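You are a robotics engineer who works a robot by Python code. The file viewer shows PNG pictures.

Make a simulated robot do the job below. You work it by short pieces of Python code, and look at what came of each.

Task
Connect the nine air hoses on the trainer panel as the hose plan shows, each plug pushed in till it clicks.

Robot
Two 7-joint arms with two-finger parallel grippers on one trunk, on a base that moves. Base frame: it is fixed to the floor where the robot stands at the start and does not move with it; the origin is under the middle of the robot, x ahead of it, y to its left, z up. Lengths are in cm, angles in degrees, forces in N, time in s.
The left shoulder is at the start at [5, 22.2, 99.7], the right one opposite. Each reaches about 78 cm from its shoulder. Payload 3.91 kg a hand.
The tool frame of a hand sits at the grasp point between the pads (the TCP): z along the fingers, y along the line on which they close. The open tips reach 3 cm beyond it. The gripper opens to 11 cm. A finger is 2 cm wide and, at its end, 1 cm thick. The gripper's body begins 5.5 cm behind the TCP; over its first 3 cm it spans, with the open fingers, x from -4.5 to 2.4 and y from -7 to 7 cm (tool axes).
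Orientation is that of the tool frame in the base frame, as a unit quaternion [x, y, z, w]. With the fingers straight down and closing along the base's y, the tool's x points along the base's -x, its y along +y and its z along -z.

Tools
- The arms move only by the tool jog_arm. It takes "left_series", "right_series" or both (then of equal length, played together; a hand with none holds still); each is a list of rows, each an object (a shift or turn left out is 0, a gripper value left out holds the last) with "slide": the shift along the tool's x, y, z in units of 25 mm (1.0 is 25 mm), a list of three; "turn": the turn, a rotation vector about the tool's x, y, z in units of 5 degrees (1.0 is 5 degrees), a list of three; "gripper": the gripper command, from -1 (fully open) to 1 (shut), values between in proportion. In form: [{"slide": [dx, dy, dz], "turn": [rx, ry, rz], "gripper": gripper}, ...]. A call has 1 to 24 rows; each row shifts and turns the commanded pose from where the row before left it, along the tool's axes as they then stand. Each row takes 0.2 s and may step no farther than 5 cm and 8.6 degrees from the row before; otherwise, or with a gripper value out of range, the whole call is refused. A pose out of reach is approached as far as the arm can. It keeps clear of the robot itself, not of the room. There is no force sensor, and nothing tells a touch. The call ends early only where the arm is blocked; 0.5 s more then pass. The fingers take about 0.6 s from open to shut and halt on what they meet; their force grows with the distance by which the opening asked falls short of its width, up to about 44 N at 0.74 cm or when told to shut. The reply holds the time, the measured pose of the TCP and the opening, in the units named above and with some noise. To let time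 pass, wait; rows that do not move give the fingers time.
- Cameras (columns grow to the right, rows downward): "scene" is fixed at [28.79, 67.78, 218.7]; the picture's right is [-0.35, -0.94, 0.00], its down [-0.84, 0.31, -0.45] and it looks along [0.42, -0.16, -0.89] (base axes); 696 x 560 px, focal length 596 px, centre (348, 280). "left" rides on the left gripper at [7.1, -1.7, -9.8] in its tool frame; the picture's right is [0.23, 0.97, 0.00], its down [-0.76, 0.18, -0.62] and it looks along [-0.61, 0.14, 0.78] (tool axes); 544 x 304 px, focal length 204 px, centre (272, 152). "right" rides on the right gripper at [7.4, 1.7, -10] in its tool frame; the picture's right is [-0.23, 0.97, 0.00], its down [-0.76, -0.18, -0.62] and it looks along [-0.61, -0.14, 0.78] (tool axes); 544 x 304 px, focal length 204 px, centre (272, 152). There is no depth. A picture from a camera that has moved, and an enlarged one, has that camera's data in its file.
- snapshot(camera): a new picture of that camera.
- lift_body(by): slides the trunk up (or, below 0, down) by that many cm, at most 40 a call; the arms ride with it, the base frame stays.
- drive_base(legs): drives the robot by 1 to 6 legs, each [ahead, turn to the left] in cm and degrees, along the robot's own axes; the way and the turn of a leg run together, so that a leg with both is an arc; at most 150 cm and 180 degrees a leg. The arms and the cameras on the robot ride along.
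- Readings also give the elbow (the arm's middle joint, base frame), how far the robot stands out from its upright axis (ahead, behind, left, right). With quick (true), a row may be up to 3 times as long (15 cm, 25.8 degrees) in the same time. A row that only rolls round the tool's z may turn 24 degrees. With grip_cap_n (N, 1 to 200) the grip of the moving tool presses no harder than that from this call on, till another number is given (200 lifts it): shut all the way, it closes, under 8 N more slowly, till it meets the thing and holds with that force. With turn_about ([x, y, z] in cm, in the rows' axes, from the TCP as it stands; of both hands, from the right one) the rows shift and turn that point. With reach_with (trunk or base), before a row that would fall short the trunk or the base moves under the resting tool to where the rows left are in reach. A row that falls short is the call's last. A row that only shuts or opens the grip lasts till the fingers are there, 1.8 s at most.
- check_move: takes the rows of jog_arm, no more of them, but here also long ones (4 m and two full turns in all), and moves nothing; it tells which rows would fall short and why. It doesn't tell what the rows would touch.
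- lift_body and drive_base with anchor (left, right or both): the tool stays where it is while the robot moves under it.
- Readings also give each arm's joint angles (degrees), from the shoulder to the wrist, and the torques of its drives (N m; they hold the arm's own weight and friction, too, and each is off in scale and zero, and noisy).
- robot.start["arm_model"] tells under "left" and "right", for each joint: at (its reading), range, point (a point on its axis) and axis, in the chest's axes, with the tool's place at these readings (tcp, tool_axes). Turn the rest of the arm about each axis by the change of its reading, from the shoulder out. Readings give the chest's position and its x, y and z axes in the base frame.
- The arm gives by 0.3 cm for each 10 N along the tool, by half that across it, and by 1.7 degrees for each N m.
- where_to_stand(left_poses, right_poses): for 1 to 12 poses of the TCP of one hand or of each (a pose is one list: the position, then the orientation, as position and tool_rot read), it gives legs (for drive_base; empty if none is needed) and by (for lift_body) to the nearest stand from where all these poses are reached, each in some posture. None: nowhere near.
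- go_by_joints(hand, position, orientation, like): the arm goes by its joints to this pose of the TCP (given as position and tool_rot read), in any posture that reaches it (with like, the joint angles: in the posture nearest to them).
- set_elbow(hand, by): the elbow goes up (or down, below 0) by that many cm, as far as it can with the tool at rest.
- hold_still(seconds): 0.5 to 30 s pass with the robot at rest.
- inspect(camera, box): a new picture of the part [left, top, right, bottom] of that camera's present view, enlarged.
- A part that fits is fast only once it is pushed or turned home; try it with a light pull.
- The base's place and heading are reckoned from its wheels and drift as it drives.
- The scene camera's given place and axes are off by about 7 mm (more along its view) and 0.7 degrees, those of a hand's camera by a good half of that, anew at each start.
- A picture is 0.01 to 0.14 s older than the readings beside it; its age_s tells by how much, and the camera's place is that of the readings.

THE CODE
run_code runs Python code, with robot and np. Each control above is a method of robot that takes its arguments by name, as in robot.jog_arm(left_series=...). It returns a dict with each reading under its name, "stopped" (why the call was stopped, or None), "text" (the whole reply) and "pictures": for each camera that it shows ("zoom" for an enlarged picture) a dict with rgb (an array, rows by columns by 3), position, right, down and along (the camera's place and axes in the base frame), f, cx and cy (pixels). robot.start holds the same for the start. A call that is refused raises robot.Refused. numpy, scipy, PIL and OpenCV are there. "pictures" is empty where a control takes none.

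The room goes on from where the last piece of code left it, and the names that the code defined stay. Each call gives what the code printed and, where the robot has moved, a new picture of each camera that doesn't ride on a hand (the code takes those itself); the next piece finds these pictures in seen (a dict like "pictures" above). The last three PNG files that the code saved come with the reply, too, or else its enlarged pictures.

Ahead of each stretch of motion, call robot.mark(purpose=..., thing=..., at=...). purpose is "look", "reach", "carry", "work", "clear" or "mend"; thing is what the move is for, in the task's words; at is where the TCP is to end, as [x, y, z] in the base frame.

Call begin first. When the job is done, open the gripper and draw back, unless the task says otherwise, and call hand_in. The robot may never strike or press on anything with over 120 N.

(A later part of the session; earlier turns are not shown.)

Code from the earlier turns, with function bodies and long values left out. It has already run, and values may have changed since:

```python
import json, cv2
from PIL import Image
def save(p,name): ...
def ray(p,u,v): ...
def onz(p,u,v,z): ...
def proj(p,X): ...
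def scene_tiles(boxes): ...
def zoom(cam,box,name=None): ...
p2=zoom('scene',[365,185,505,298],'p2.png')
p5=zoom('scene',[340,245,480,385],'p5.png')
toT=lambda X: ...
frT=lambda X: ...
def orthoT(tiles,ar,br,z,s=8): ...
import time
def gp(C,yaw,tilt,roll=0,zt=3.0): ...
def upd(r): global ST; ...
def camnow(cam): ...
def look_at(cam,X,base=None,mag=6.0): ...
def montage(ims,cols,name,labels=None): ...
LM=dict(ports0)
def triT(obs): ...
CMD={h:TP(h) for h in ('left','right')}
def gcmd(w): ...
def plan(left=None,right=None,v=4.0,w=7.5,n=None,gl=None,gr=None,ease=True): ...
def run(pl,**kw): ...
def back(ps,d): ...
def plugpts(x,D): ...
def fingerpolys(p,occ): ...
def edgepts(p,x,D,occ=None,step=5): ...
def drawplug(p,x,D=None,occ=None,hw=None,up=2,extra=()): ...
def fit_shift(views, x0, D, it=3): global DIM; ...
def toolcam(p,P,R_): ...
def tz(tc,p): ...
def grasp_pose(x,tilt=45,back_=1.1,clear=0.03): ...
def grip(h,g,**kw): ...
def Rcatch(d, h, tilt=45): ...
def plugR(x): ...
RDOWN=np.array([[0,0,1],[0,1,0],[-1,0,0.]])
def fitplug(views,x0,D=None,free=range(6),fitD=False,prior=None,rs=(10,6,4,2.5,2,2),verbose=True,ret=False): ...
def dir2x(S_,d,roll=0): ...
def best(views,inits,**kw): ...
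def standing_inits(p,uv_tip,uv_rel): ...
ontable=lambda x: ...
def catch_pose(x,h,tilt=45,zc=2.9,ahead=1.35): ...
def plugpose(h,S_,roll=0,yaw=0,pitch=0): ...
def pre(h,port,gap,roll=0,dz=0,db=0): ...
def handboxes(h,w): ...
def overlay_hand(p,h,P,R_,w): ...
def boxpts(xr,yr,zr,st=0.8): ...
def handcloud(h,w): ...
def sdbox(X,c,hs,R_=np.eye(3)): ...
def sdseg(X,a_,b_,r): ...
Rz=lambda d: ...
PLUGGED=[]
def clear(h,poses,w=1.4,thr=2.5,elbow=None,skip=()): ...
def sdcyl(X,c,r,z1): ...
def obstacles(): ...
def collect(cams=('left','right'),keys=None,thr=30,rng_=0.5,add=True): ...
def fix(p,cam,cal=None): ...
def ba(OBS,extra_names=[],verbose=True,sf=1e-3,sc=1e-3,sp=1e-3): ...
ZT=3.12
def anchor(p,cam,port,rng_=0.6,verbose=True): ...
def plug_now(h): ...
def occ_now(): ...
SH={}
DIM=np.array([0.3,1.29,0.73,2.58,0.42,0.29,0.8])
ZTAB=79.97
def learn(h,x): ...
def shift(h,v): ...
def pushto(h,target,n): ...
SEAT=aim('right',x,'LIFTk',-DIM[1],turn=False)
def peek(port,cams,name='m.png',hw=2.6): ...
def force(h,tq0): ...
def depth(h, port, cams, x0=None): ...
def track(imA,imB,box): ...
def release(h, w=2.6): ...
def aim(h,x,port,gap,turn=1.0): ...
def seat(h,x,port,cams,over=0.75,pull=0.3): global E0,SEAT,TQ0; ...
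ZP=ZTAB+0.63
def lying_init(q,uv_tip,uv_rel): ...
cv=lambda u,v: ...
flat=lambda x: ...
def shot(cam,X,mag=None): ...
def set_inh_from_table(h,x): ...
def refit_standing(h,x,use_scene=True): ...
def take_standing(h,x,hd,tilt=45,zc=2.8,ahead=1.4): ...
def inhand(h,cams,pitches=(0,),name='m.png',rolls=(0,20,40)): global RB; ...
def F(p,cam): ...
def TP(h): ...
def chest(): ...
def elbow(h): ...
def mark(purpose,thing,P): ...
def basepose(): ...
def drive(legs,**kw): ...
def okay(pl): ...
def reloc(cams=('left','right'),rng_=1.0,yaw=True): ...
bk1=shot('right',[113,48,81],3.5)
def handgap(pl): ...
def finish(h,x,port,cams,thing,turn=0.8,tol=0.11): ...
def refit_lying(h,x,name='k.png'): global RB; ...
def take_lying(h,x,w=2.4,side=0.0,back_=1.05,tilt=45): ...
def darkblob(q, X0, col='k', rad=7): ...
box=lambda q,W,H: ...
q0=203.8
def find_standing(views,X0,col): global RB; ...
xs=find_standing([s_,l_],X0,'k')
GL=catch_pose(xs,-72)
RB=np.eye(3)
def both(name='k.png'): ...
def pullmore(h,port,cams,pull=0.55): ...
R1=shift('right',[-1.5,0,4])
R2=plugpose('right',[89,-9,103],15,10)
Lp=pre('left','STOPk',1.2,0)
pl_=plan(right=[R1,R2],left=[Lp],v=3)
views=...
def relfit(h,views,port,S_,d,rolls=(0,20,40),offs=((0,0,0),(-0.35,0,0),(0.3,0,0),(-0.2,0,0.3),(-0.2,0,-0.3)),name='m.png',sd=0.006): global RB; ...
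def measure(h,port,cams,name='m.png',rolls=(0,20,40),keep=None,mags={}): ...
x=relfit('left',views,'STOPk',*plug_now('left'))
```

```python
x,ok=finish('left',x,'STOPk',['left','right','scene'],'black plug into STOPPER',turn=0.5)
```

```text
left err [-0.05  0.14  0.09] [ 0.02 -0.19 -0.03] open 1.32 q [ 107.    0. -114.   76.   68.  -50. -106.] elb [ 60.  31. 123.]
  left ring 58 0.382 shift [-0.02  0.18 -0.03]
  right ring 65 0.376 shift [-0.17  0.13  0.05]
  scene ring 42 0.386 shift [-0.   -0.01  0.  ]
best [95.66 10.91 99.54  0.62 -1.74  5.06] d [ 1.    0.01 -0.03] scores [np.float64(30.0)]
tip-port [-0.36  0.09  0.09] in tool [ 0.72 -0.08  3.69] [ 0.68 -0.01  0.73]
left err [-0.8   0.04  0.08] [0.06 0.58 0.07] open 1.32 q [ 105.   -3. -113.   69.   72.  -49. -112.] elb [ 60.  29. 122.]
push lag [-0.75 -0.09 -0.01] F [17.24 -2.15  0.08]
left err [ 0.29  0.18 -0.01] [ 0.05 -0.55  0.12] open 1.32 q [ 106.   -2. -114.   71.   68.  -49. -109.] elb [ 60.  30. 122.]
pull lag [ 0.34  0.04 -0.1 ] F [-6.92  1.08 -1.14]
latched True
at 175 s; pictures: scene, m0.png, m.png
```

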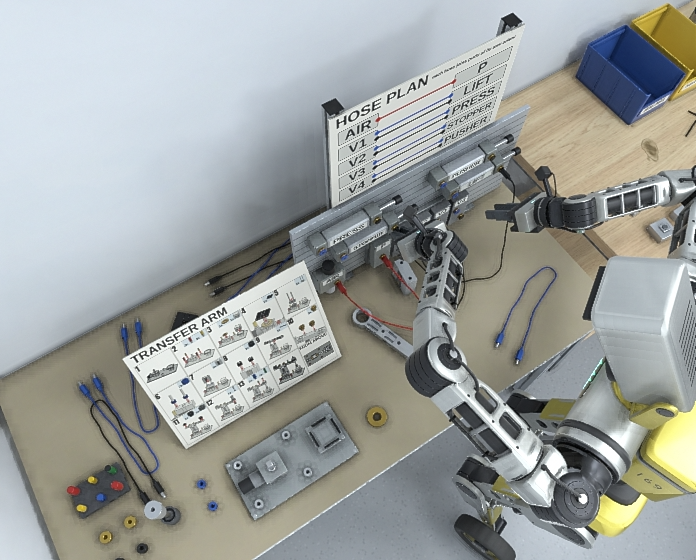

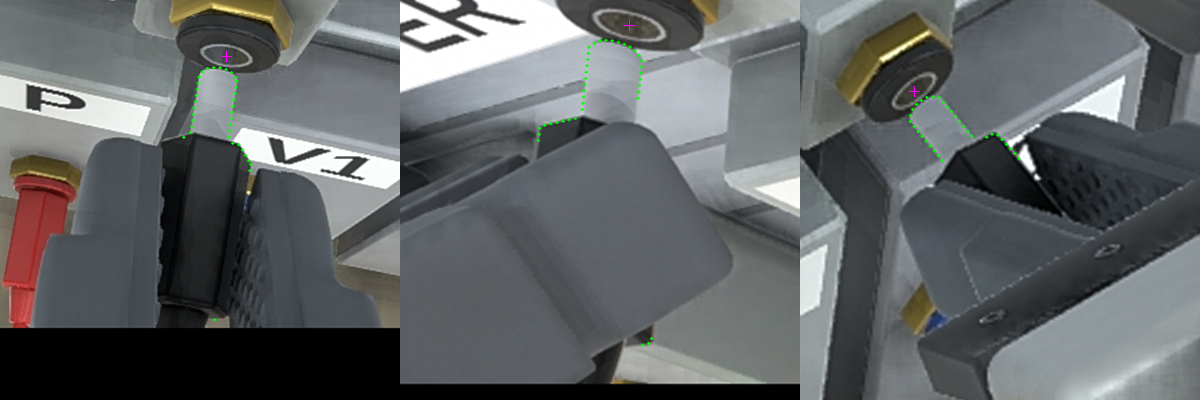

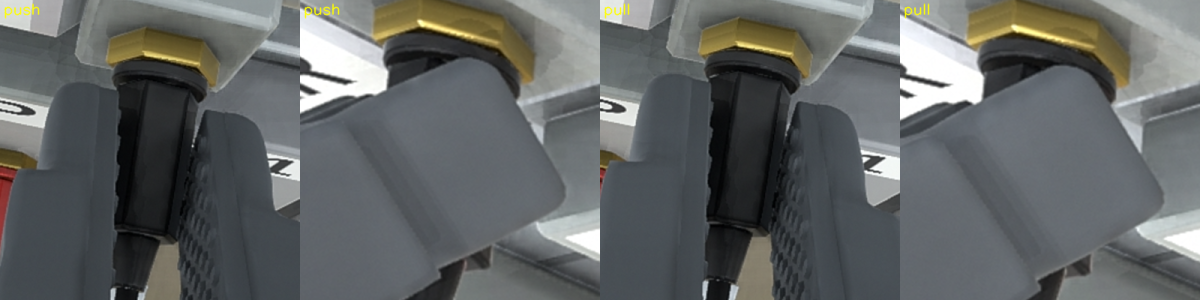

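```python
PLUGGED.append('STOPk'); RB=np.eye(3)
ps=F(zoom('scene',[460,285,576,378]),'scene')
def find_lying(q,X0,col,yaw,occ=None):
    global RB
    RB=np.eye(3); X0=np.array([X0[0],X0[1],ZP]); C=toT(onz(q,*darkblob(q,X0,col,3),ZP))
    ini=[np.r_[C+1.25*np.array([np.cos(np.radians(y)),np.sin(np.radians(y)),0]),y,0,0] for y in (yaw-20,yaw,yaw+20)]
    return best([(q,occ)],ini,prior=flat,rs=(14,10,6,4,3,2))
xn=find_lying(ps,[59.8,-1.5],'b',128); xf=find_lying(ps,[66.5,1.5],'b',125)
montage([drawplug(ps,xn),drawplug(ps,xf)],2,'k.png')
G=grasp_pose(xn,45,1.05,0.03); Rp=back(G,7)
mark('clear','black plug at STOPPER',[80,16,110]); release('left',2.6)
R1=plugpose('right',[76,-7,102],0,75)
L1=shift('left',[-2,0,4]); L2=plugpose('left',[80,20,108],-40,-20)
pl_=plan(right=[R1,Rp],left=[L1,L2],v=3.5,gr=gcmd(2.8),gl=gcmd(3.2)); handgap(pl_); clear('right',pl_['right'][0]+[G],2.8,thr=4); clear('left',pl_['left'][0],3.2,thr=3); print(okay(pl_))
```

```text
best [ 59.31  -0.7   80.6  122.13  -0.     6.86] d [-0.53  0.85 -0.  ] scores [np.float64(27.0), np.float64(11.0), np.float64(10.1)]
best [ 65.32   0.62  80.6  120.74   0.03   4.23] d [-0.51  0.86  0.  ] scores [np.float64(28.1), np.float64(12.9), np.float64(12.4)]
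left err [ 0.12  0.07 -0.01] [-0.16  0.09 -0.12] open 2.65 q [ 105.   -2. -113.   70.   70.  -49. -111.] elb [ 60.  30. 122.]
hand gap [12.6, 12.7, 13.0, 13.9, 15.3, 16.6, 18.1, 19.6, 21.1, 22.9, 24.5, 25.7, 26.8, 26.9, 27.0, 27.4, 27.8]
right clear: {'finger-table': (0.04, 17)}
left clear: {'finger-panel': (1.43, 0), 'finger-ports': (0.7, 0), 'finger-plugSTOPk': (0.62, 0)}
True
at 176 s; pictures: scene, k.png
```

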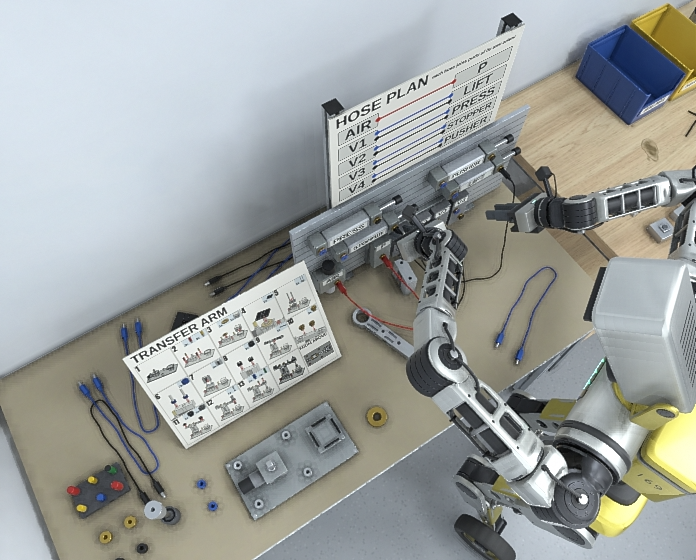

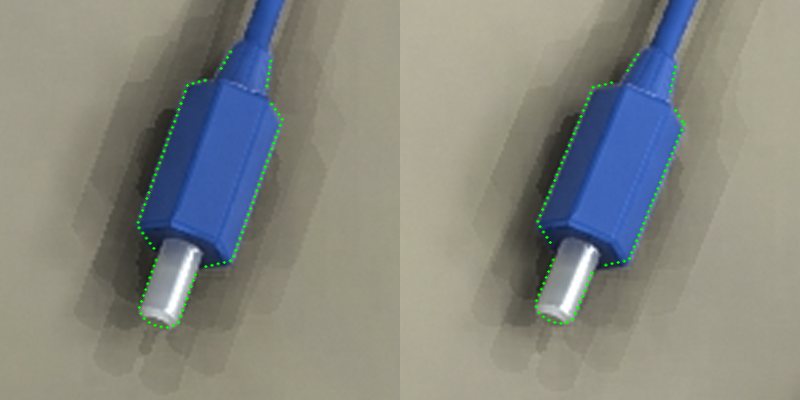

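```python
mark('reach','blue hose plug',G[0]); run(pl_)
x1=refit_lying('right',xn)
vS=zoom('scene',[340,205,520,350],'k2.png')
```

```text
left err [0.15 0.09 0.07] [ 0.11 -0.01  0.03] open 3.23 q [  99.   52.  -92.  108.  117.  -39. -154.] elb [ 44.  51. 118.]
right err [-0.15  0.12 -0.03] [ 0.31 -0.02  0.17] open 2.82 q [  87.   79. -120.  131.  -64.   44.  -77.] elb [ 62. -43. 114.]
best [ 59.31  -0.67  80.6  122.61  -0.04   3.87] d [-0.54  0.84 -0.  ] scores [np.float64(28.5)]
at 180 s; pictures: scene, k.png, k2.png
```

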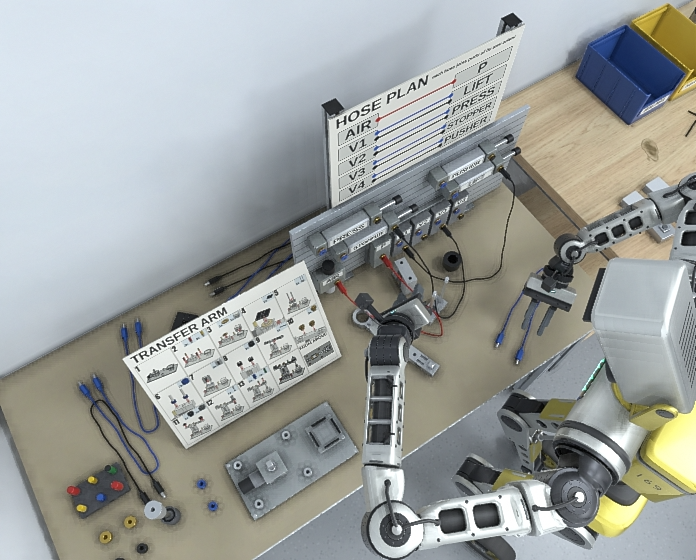

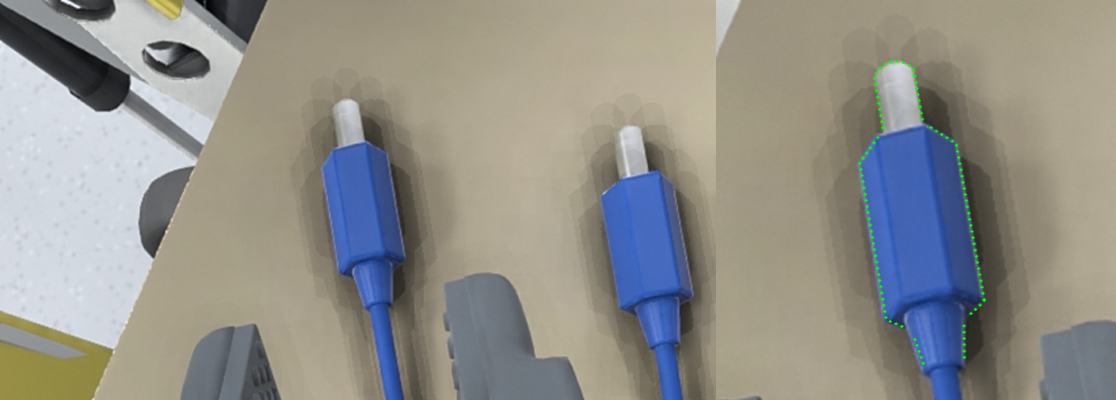

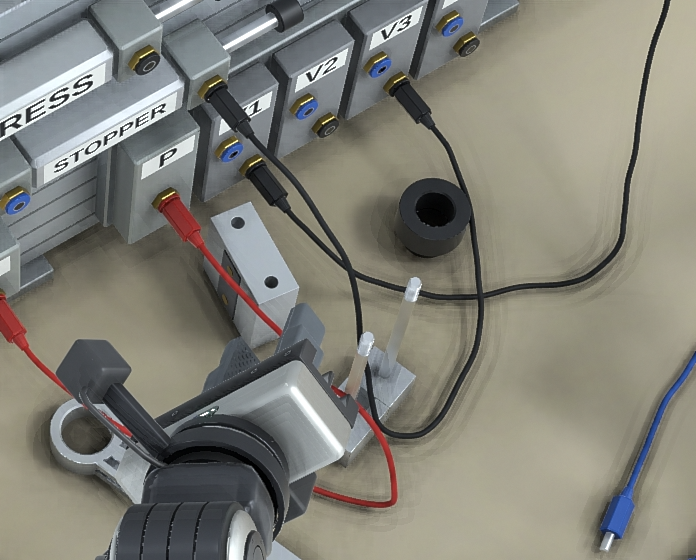

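```python
if take_lying('right',x1,2.6,0):
    W1=gp([66,-6,104],112,45,0,ZT); W2=gp([68,-1,122],85,45,0,ZT); W3=gp([69,2,132.8],65,45,0,ZT)
    Rc=Rcatch([0,0,-1],-80); Lw=(np.array([64,20,100.]),Rc)
    pl_=plan(right=[shift('right',[0.5,0,5]),W1,W2,W3],left=[Lw],v=2.6); handgap(pl_); clear('left',pl_['left'][0],3.2,thr=4)
    if okay(pl_):
        mark('carry','blue hose',W3[0]); run(pl_)
        vS=zoom('scene',[440,275,580,388],'k.png'); save(camnow('left'),'k2.png')
```

```text
right err [-0.26 -0.06 -0.12] [0.09 0.1  0.38] open 2.58 q [  79.   66. -123.  128.  -74.   30.  -69.] elb [ 67. -39. 111.]
inh [0.7  0.13 3.84]
right opening 1.34
hand gap [26.2, 24.7, 23.8, 23.4, 23.5, 23.8, 24.4, 23.6, 23.3, 23.3, 22.7, 22.5, 22.7, 23.4, 23.7, 23.9, 24.5, 25.4, 26.7, 28.3, 30.0, 30.9]
left clear: {}
left err [0.11 0.12 0.07] [ 0.   -0.05  0.04] open 3.23 q [ 110.   58. -116.  124.  130.  -43.  -54.] elb [ 40.  52. 120.]
right err [ 0.08 -0.1   0.03] [-0.14  0.05  0.03] open 1.34 q [149.  51. -85. 108. -52.  80.  25.] elb [ 63. -36. 132.]
at 187 s; pictures: scene, k.png, k2.png
```

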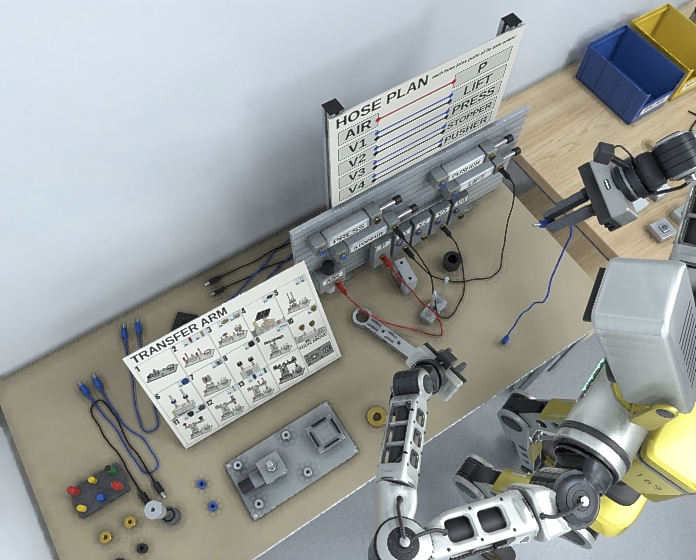

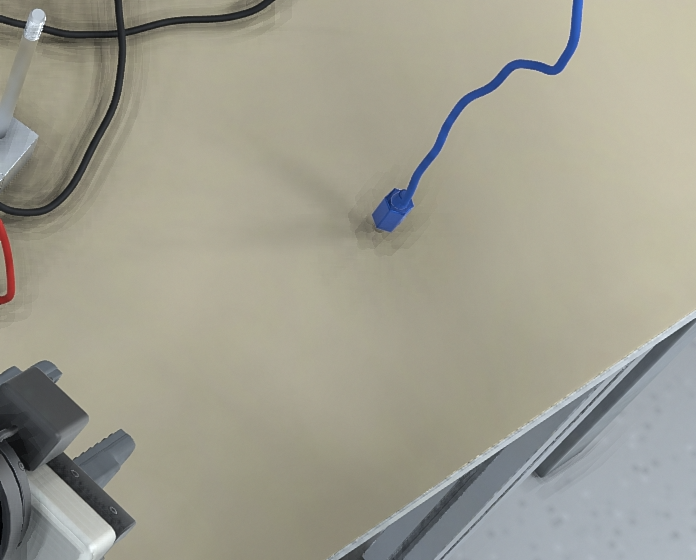

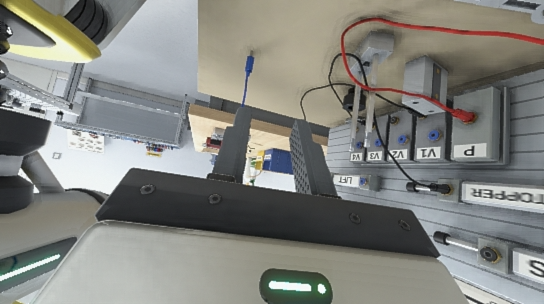

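```python
def settle(X0,col,cam='scene',n=8):
    last=None
    for i in range(n):
        q=shot(cam,X0); u=darkblob(q,np.array(X0,float),col); C=toT(onz(q,*u,ZTAB+2.55))
        if last is not None and np.linalg.norm(C-last)<0.12: return C
        last=C; time.sleep(0.4)
    print('still moving',C); return C
C=settle([64.5,0,82.5],'b'); print(C)
xs=find_standing([shot('scene',C),shot('left',C)],C,'b')
GL=catch_pose(xs,-80); Lp=back(GL,7)
pl_=plan(left=[Lp],v=3.2,gl=gcmd(3.2)); clear('left',pl_['left'][0]+[GL],3.4,thr=4)
if okay(pl_):
    mark('reach','second plug of the blue hose',GL[0]); run(pl_)
    xs2,im=refit_standing('left',xs); Image.fromarray(im).save('k.png')
```

```text
Traceback (most recent call last):
  File "code113", line 9, in <module>
    C=settle([64.5,0,82.5],'b'); print(C)
  File "code113", line 5, in settle
    q=shot(cam,X0); u=darkblob(q,np.array(X0,float),col); C=toT(onz(q,*u,ZTAB+2.55))
                                                                ~~~^^^^^^^^^^^^^^^^
TypeError: Value after * must be an iterable, not NoneType
at 189 s; pictures: 609_zoom.png
```

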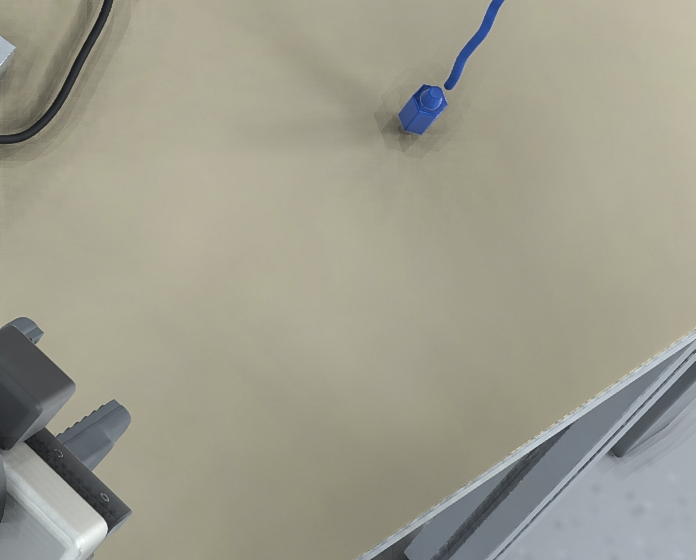

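```python
def watch(X0,col,cam2,n=6):
    global q0
    X0=np.array(X0,float); qs=shot('scene',X0); ql=shot(cam2,X0,3)
    q0=596; bs=box(qs,696,560); q0=203.8; bl_=box(ql,544,304); out=[]
    for i in range(n):
        s_=F(zoom('scene',bs),'scene'); l_=F(zoom(cam2,bl_),cam2); u=darkblob(s_,X0,col,12); v=darkblob(l_,X0,col,12)
        if u is not None and v is not None: out.append(triT([(s_,*u),(l_,*v)])[0])
    out=np.array(out); print(out.T); save(l_,'k.png'); return out
o_=watch([67,-3,83],'b','left')
```

```text
[[ 64.65  67.53  70.04  66.99  65.12  65.73]
 [  8.77  -3.79 -13.49  -6.54   3.44  -0.04]
 [ 84.95  85.11  83.17  80.38  85.24  84.26]]
at 194 s; pictures: k.png
```

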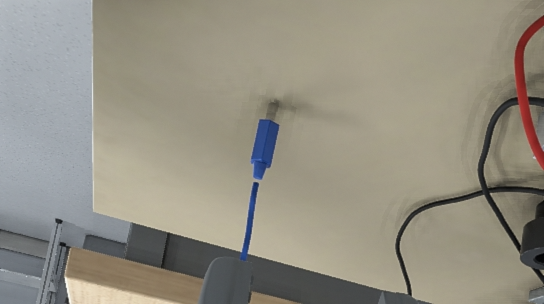

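```python
mark('carry','blue hose',CMD['right'][0]-[0,0,1.3])
run(plan(right=[shift('right',[0,0,-1.3])],n=3)); upd(robot.hold_still(seconds=2.5))
o_=watch([67,-2,83],'b','left',3)
```

```text
right err [-0.07 -0.03  0.  ] [-0.05  0.1   0.07] open 1.34 q [148.  52. -85. 111. -53.  79.  26.] elb [ 63. -37. 132.]
[[67.28 67.28 67.27]
 [-7.25 -7.24 -7.23]
 [82.75 82.76 82.78]]
at 197 s; pictures: scene, k.png
```

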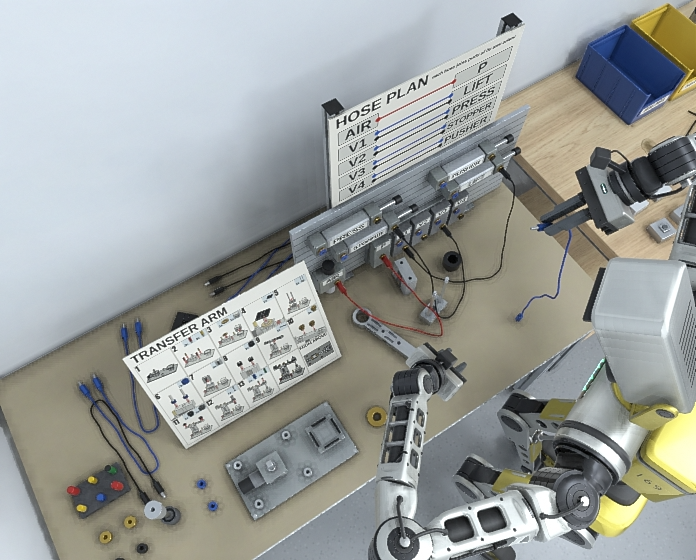

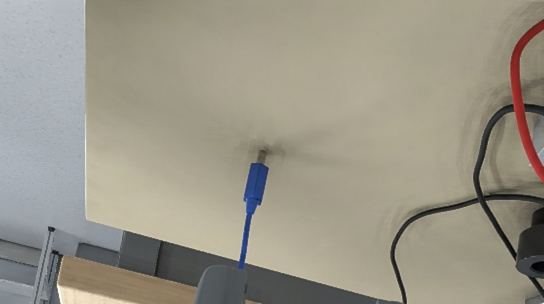

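```python
def find_standing(views,X0,col):
    global RB
    RB=RDOWN; obs=[(q,*darkblob(q,np.array(X0),col)) for q in views]; C=triT(obs)[0] if len(obs)>1 else toT(onz(*obs[0],ZTAB+2.55)); ini=[]
    for dd in ((0,0),(.25,0),(-.25,0),(0,.25),(0,-.25)):
        d=np.array([dd[0],dd[1],-1.]); d/=np.linalg.norm(d); ini.append(dir2x(C+d*1.45,d,15))
    V=[(q,None) for q in views]; x=best(V,ini,prior=ontable,rs=(16,10,6,3))
    return best(V,[x+[0,0,0,0,0,r_] for r_ in (0,20,40)],prior=ontable,rs=(5,3,2))
C=o_.mean(0); vs=[shot('scene',C),shot('left',C)]; xs=find_standing(vs,C,'b'); montage([drawplug(v,xs) for v in vs],2,'k.png')
for hd in (-80,-55,-30):
    GL=catch_pose(xs,hd); print(hd,GL[1][:,2]); clear('left',[back(GL,7),GL],3.2,thr=3.5); print(okay(plan(left=[back(GL,7),GL])))
```

```text
best [67.3  -7.54 81.29 -8.46  3.07 -8.2 ] d [ 0.05 -0.15 -0.99] scores [np.float64(21.6), np.float64(20.0), np.float64(19.8), np.float64(19.7), np.float64(15.1)]
best [67.31 -7.54 81.29 -8.38  3.18 49.28] d [ 0.06 -0.15 -0.99] scores [np.float64(21.7), np.float64(21.5), np.float64(20.9)]
-80 [ 0.16 -0.79 -0.59]
left clear: {'finger-table': (1.7, 1), 'cam-table': (2.58, 1)}
True
-55 [ 0.44 -0.67 -0.59]
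left clear: {'finger-table': (1.67, 1), 'cam-table': (2.69, 1)}
True
-30 [ 0.65 -0.45 -0.61]
left clear: {'finger-table': (1.53, 1)}
True
at 197 s; pictures: scene, k.png
```

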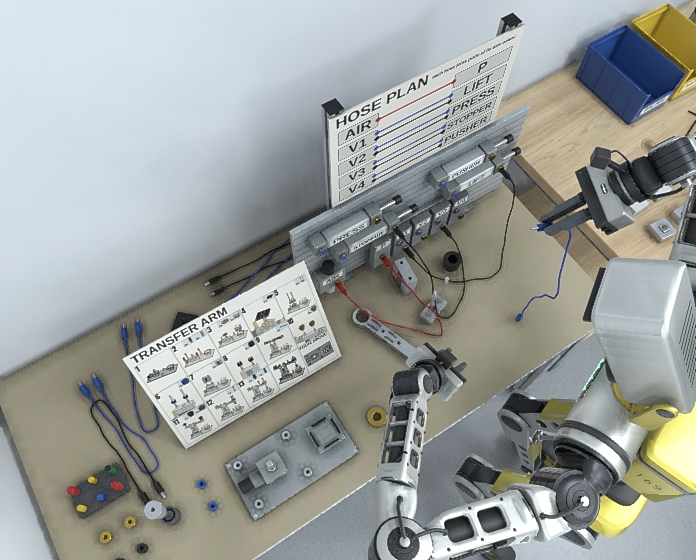

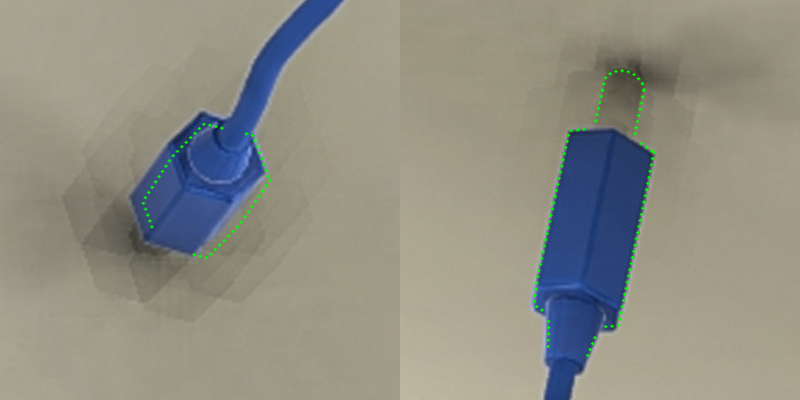

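```python
def catch(h,xs,hd,thing,via=()):
    Gc=catch_pose(xs,hd); pl=plan(**{h:list(via)+[back(Gc,7)]},v=3.2,**{'gl' if h=='left' else 'gr':gcmd(3.2)})
    if not okay(pl): return False
    mark('reach',thing,Gc[0]); run(pl)
    global RB
    RB=RDOWN; occ=occ_now(); q=shot(h,xs[:3]-plugR(xs)[:,0]*0.8)
    out=[fitplug([(q,occ)],xs+[0,0,0,0,0,r_],prior=ontable,rs=(14,10,6,4,3,2),verbose=False,ret=True) for r_ in (0,20,40)]; out.sort(key=lambda t:-t[2]); x=out[0][0]
    xf=fitplug([(q,occ)],x,rs=(4,3,2),verbose=False)[0]
    print('refit',x,'score',round(out[0][2],1),'free-depth diff',xf[:3]-x[:3]); Image.fromarray(drawplug(q,x,None,occ)).save('k.png')
    if out[0][2]<24 or np.linalg.norm(xf[:3]-x[:3])>0.45: print('look first'); return x
    take_standing(h,x,hd,45,2.8,1.5); return True
print(catch('left',xs,-75,'second plug of the blue hose'))
```

```text
left err [ 0.03 -0.11  0.21] [-0.15 -0.04  0.15] open 3.23 q [ 109.    1. -142.  118.  127.   22.  -31.] elb [ 60.  32. 123.]
refit [67.36 -7.72 81.28 -5.44  3.74 42.2 ] score 28.0 free-depth diff [-0.01  0.03  0.01]
left err [-0.06  0.1   0.22] [ 0.15  0.33 -0.01] open 3.23 q [ 104.  -13. -141.  106.  138.   22.  -35.] elb [ 62.  25. 120.]
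left opening 1.18
True
at 201 s; pictures: scene, k.png
```

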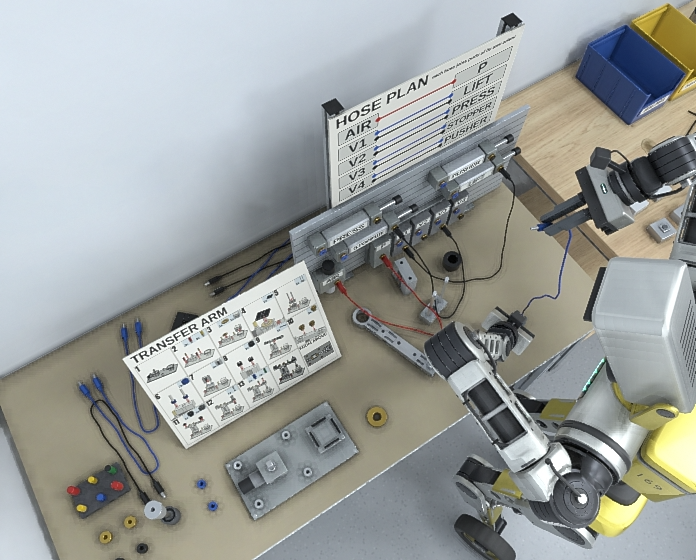

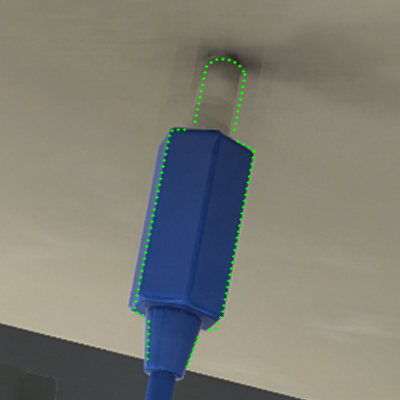

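```python
L1=shift('left',[0,2,9]); L2=plugpose('left',[76,14,114],-45,-25); L3=plugpose('left',[91,22,120],-10); L4=plugpose('left',[93,23.5,103],0)
Rp=pre('right','V3b',1.2,0,dz=0.1)
R1=plugpose('right',[78,-3,131],0,40); R2=plugpose('right',[92,-5,121],0,5); R3=plugpose('right',[94,-3.5,100],0)
pA=plan(left=[L1,L2,L3],right=[R1,R2],v=3.8,w=8); handgap(pA); clear('left',pA['left'][0],thr=4); clear('right',pA['right'][0],thr=4); print(okay(pA),len(pA['left'][1]))
```

```text
hand gap [28.5, 25.6, 23.0, 22.5, 22.4, 22.5, 22.2, 21.5, 21.2, 21.2, 20.6, 20.2, 20.3, 20.4, 20.8, 20.7, 20.5, 20.8, 20.1, 19.2, 18.6, 18.0, 17.6, 17.5]
left clear: {'finger-table': (3.6, 0)}
right clear: {}
True 24
at 201 s; pictures: scene
```

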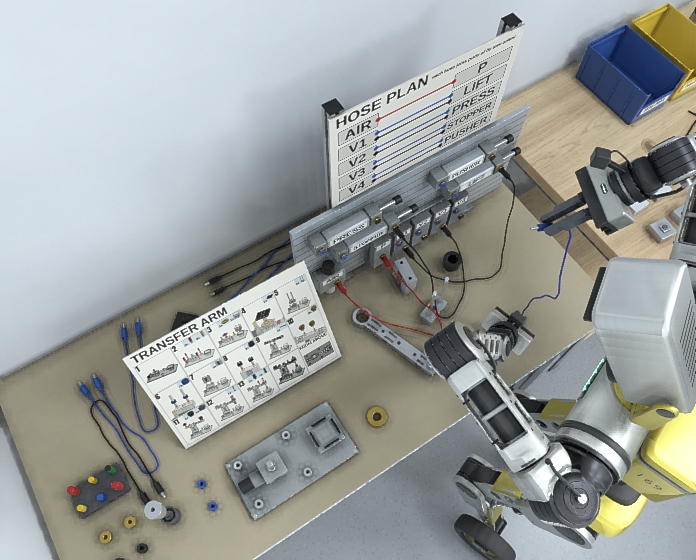

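```python
L2=plugpose('left',[75,14,119],-45,-25); L3=plugpose('left',[91,22,121],-10)
pA=plan(left=[L1,L2,L3],right=[R1,R2],v=4.0,w=8.2); print(len(pA['left'][1]))
if okay(pA):
    mark('carry','blue hose to V3 and STOPPER',Rp[0]); run(pA)
    pB=plan(left=[L4],right=[R3,Rp],v=2.6); handgap(pB); clear('right',pB['right'][0],thr=3)
    if okay(pB):
        run(pB); x,views=measure('right','V3b',['right','left','scene']); both()
```

```text
23
left err [0.12 0.04 0.  ] [ 0.31 -0.06 -0.01] open 1.18 q [ 126.   24. -103.   82.   99.  -58. -133.] elb [ 50.  41. 131.]
right err [ 0.07 -0.05  0.04] [ 0.04 -0.09  0.1 ] open 1.34 q [ 141.   47. -111.  106.  -95.   81.   69.] elb [ 66. -33. 132.]
hand gap [17.3, 17.1, 16.9, 16.7, 16.4, 16.2, 16.0, 15.8, 15.7, 15.9, 16.1, 16.3, 16.5]
right clear: {'finger-ports': (2.71, 12)}
left err [ 0.12  0.04 -0.04] [ 0.1  -0.09  0.13] open 1.18 q [ 114.   22. -117.   91.   71.  -45. -115.] elb [ 54.  41. 126.]
right err [-0.09 -0.01 -0.08] [-0.   -0.19  0.33] open 1.34 q [ 103.   41. -125.  111. -140.   67.  108.] elb [ 74. -28. 120.]
  right ring 70 0.383 shift [0.05 0.17 0.04]
  left ring 38 0.374 shift [-0.05  0.06 -0.08]
  scene ring 41 0.387 shift [ 0.   -0.01  0.  ]
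best [95.03 -3.13 90.1   0.23 -1.04 -2.  ] d [ 1.    0.   -0.02] scores [np.float64(25.0), np.float64(24.1), np.float64(22.9)]
tip-port [-0.98  0.14 -0.05] in tool [ 0.87 -0.13  4.1 ] [0.69 0.   0.72]
at 210 s; pictures: scene, m.png, k.png
```

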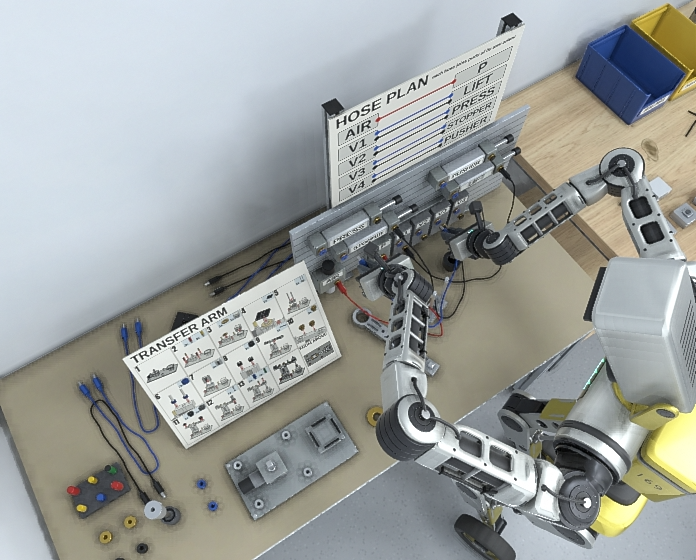

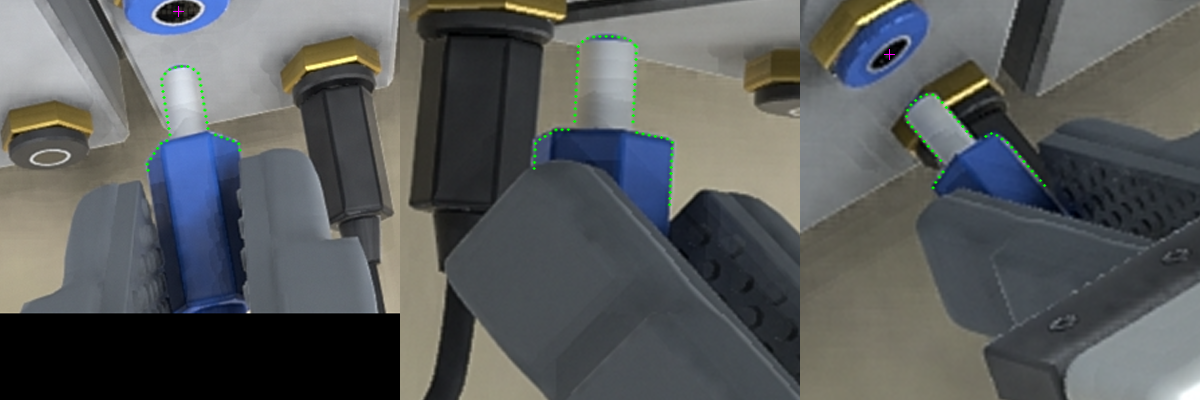

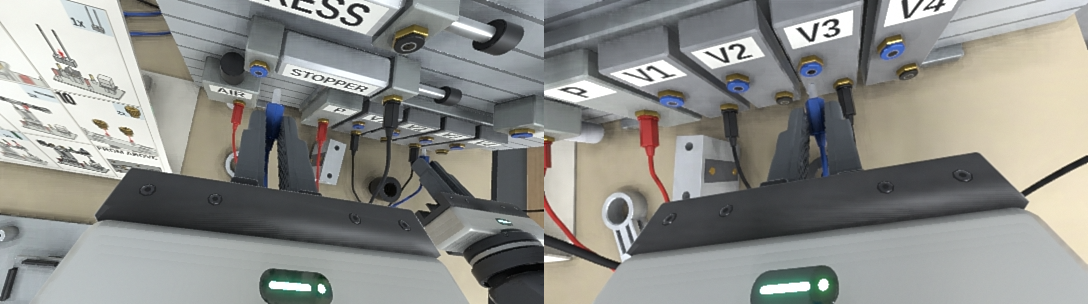

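```python
vS=F(zoom('scene',[385,255,501,348],'k.png'),'scene')
```

```text
at 210 s; pictures: k.png
```

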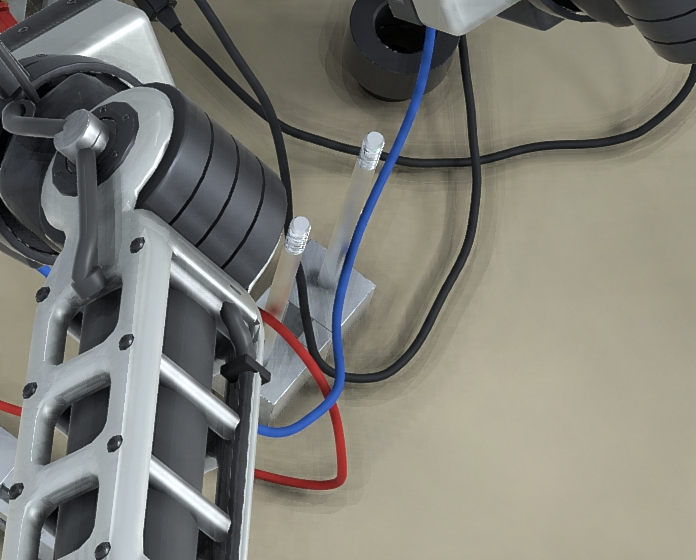

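```python
def pins(name='pins.png'):
    q=F(zoom('scene',[385,240,501,333]),'scene'); im=q['rgb'].copy()
    P0=F(p5,'scene')
    for uv,z in (((448,187),96.2),((497,131),96.2),((426,322),80),((388,292),80)):
        cv2.circle(im,tuple(np.int32(proj(q,onz(P0,*uv,z)))),5,(0,255,0),1,cv2.LINE_AA)
    P0=F(p2,'scene')
    for uv,z in (((182,385),86.7),((225,461),86.7),((435,368),84)):
        cv2.circle(im,tuple(np.int32(proj(q,onz(P0,*uv,z)))),5,(0,255,0),1,cv2.LINE_AA)
    Image.fromarray(im[:,:560]).save(name)
x,ok=finish('right',x,'V3b',['right','left','scene'],'blue plug into V3',turn=0.3)
pins()
```

```text
right err [-0.03  0.17 -0.07] [-0.    0.13  0.4 ] open 1.34 q [ 103.   41. -125.  110. -139.   66.  107.] elb [ 74. -29. 119.]
  right ring 66 0.384 shift [ 0.06 -0.    0.03]
  left ring 32 0.375 shift [-0.06  0.05 -0.08]
  scene ring 35 0.388 shift [-0.   -0.01  0.  ]
best [95.62 -3.23 90.21 -0.22 -1.27 -1.82] d [ 1.   -0.   -0.02] scores [np.float64(25.0)]
tip-port [-0.38  0.03  0.06] in tool [0.87 0.02 3.99] [0.69 0.01 0.72]
right err [-0.81  0.02 -0.11] [-0.18  1.02  0.16] open 1.34 q [ 102.   40. -124.  105. -137.   64.  103.] elb [ 74. -28. 119.]
push lag [-0.78 -0.15 -0.04] F [10.71  2.56  1.1 ]
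right err [ 0.4  -0.03 -0.17] [ 0.05 -0.24  0.19] open 1.34 q [ 102.   40. -124.  106. -139.   65.  105.] elb [ 74. -28. 119.]
pull lag [ 0.43 -0.2  -0.1 ] F [-7.48 -1.01  3.71]
latched True
at 213 s; pictures: scene, m0.png, m.png, pins.png
```

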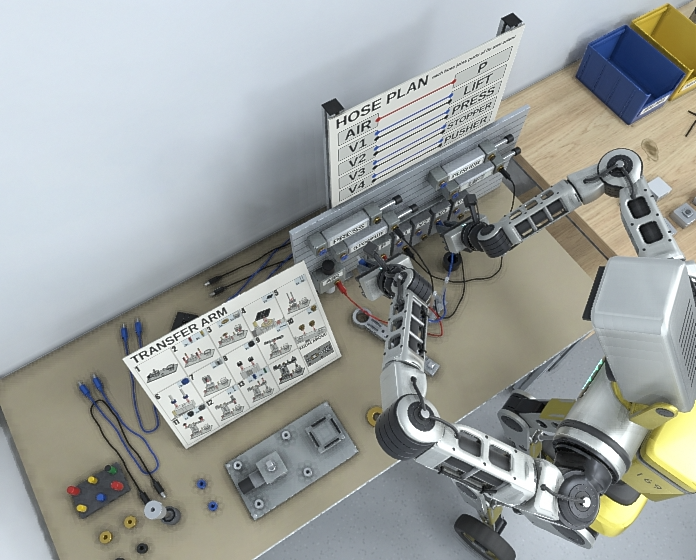

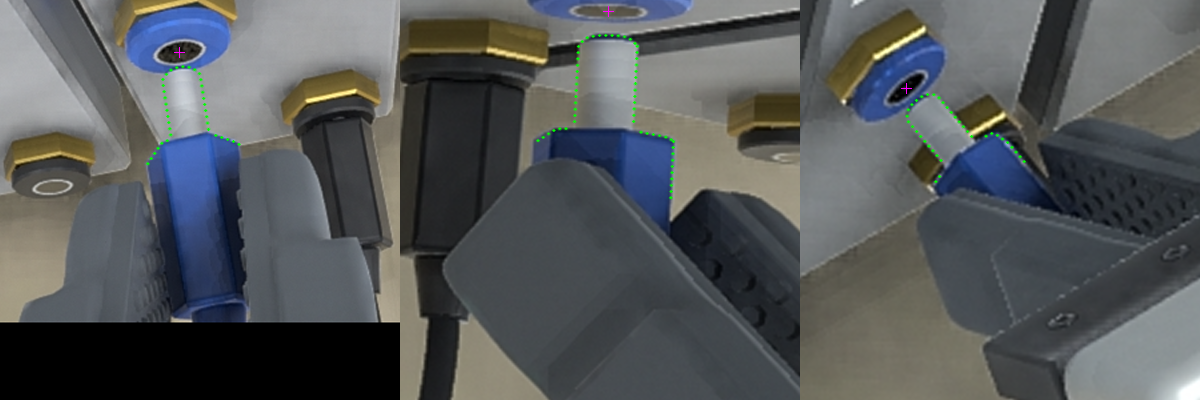

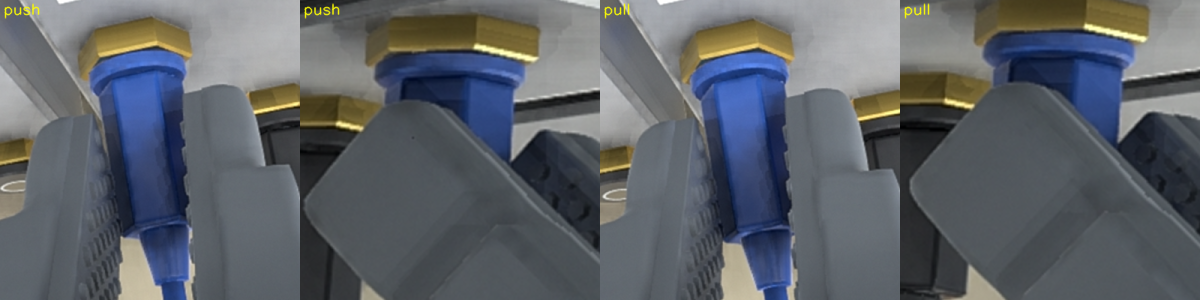

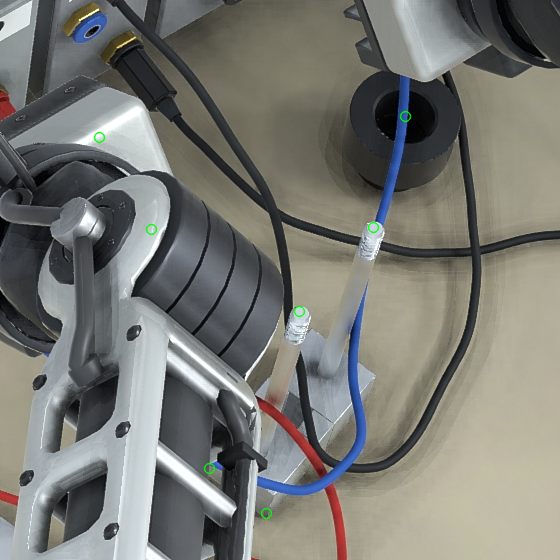

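```python
PLUGGED.append('V3b'); mark('clear','blue plug at V3',[85,2,108])
release('right',2.5)
R1=shift('right',[-1.5,0,4]); R2=plugpose('right',[88,3,105],12,10)
Lp=pre('left','STOPb',1.2,0)
pl_=plan(right=[R1,R2],left=[Lp],v=3); handgap(pl_); clear('right',pl_['right'][0],2.5,thr=2.5)
if okay(pl_):
    mark('carry','blue plug to STOPPER',Lp[0]); run(pl_)
    x,views=measure('left','STOPb',['left','right','scene']); pins()
```

```text
right err [-0.1   0.05 -0.02] [-0.   -0.28  0.3 ] open 2.55 q [ 102.   40. -124.  106. -139.   65.  105.] elb [ 74. -28. 119.]
hand gap [16.6, 16.2, 15.9, 15.4, 15.0, 14.6, 14.7, 15.1]
right clear: {'finger-panel': (1.89, 0), 'finger-ports': (1.4, 0), 'finger-plugV3b': (0.48, 0)}
left err [0.15 0.1  0.01] [ 0.14 -0.1   0.02] open 1.18 q [ 110.   21. -120.   86.   70.  -40. -117.] elb [ 55.  40. 124.]
right err [-0.09 -0.06  0.03] [ 0.15 -0.05 -0.04] open 2.55 q [ 121.   46. -113.  126. -122.   68.  103.] elb [ 71. -32. 125.]
  left ring 61 0.37 shift [-0.2   0.1  -0.12]
  right ring 62 0.378 shift [-0.09  0.03 -0.02]
  scene ring 44 0.382 shift [-0.   -0.01  0.  ]
best [94.9  25.42 99.54  1.19  0.85 26.45] d [1.   0.02 0.01] scores [np.float64(25.7), np.float64(25.0), np.float64(22.1)]
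tip-port [-1.13  0.23  0.15] in tool [ 1.09 -0.1   3.72] [ 0.72 -0.02  0.7 ]
at 216 s; pictures: scene, m.png, pins.png
```

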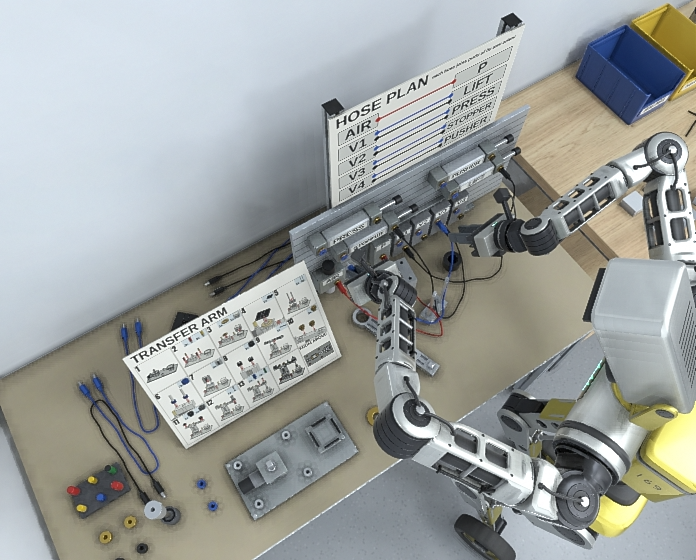

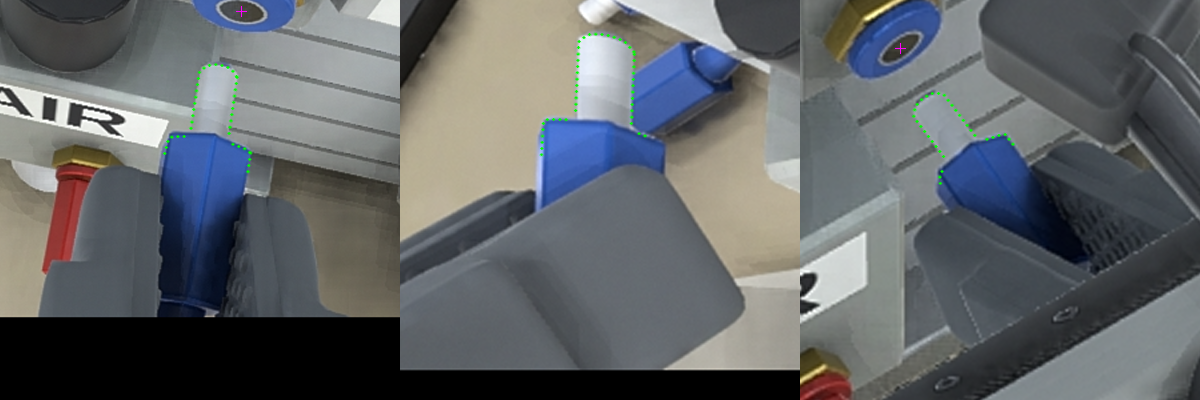

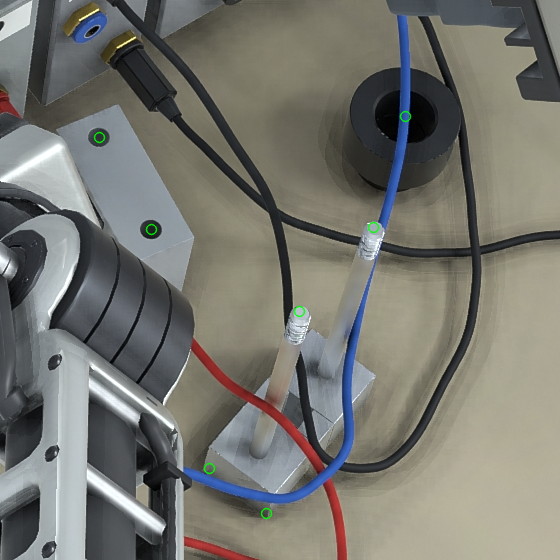

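```python
x,ok=finish('left',x,'STOPb',['left','right'],'blue plug into STOPPER',turn=0.5)
pins()
```

```text
left err [0.1  0.04 0.11] [0.31 0.02 0.03] open 1.18 q [ 109.   20. -119.   83.   72.  -40. -120.] elb [ 56.  40. 123.]
  left ring 43 0.374 shift [-0.11  0.   -0.05]
  right ring 42 0.379 shift [-0.1   0.04 -0.02]
best [95.68 25.2  99.45  0.87  0.27 26.32] d [1.   0.02 0.  ] scores [np.float64(24.6)]
tip-port [-0.34 -0.    0.05] in tool [ 1.11 -0.14  3.8 ] [ 0.72 -0.03  0.7 ]
left err [-0.62 -0.02  0.03] [0.2  0.76 0.2 ] open 1.18 q [ 107.   16. -118.   76.   77.  -40. -126.] elb [ 57.  39. 123.]
push lag [-0.72 -0.06 -0.08] F [15.53 -0.78 -0.91]
left err [ 0.4   0.08 -0.03] [ 0.32 -0.5   0.18] open 1.18 q [ 108.   18. -118.   78.   73.  -40. -123.] elb [ 56.  40. 123.]
pull lag [ 0.3   0.04 -0.14] F [-7.99 -0.85  0.2 ]
latched True
at 220 s; pictures: scene, m0.png, m.png, pins.png
```

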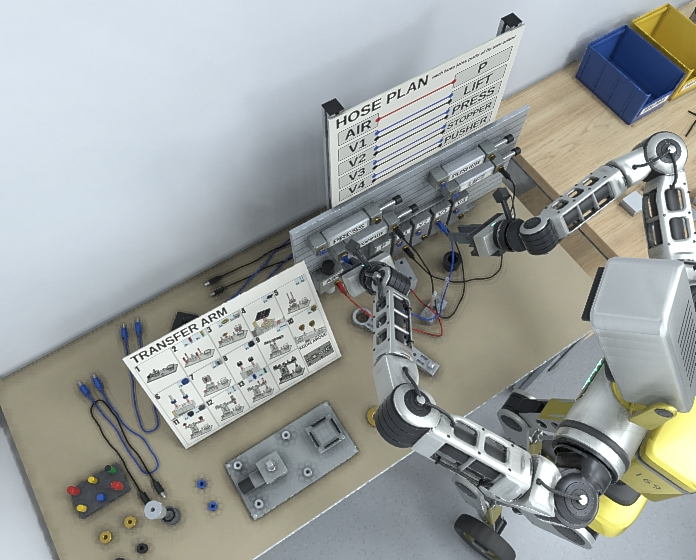

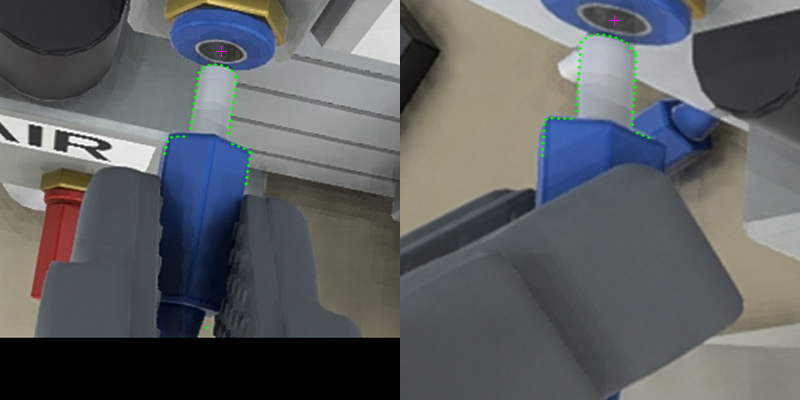

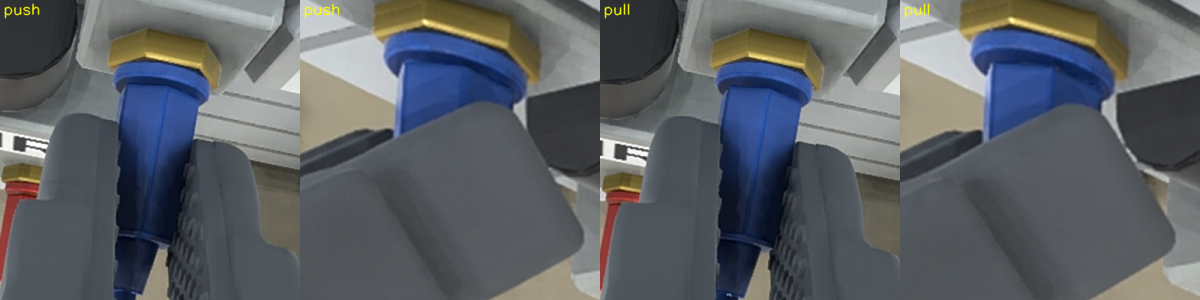

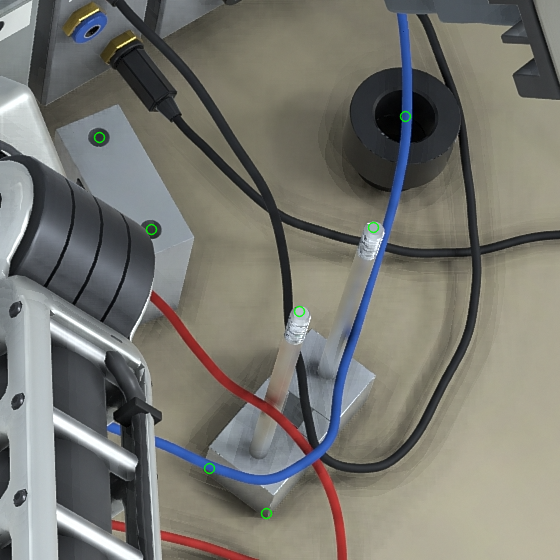

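```python
PLUGGED.append('STOPb')
boxes=[[x,y,x+139,y+112] for x in (0,115,230) for y in (210,300,390,448)]
T1=[F(t,'scene') for t in scene_tiles(boxes)]
im=orthoT(T1,(52,128),(22,116),80.5,s=14); Image.fromarray(im).save('ortho.png')
for uv in ((444,362),(523,333),(450,424),(530,398)): print(toT(onz(bk1,uv[0]/2,uv[1]/2,ZP)))
```

```text
[110.36  53.64  80.6 ]
[111.9   49.45  80.6 ]
[107.02  52.74  80.6 ]
[108.41  48.51  80.6 ]
at 220 s; pictures: ortho.png
```

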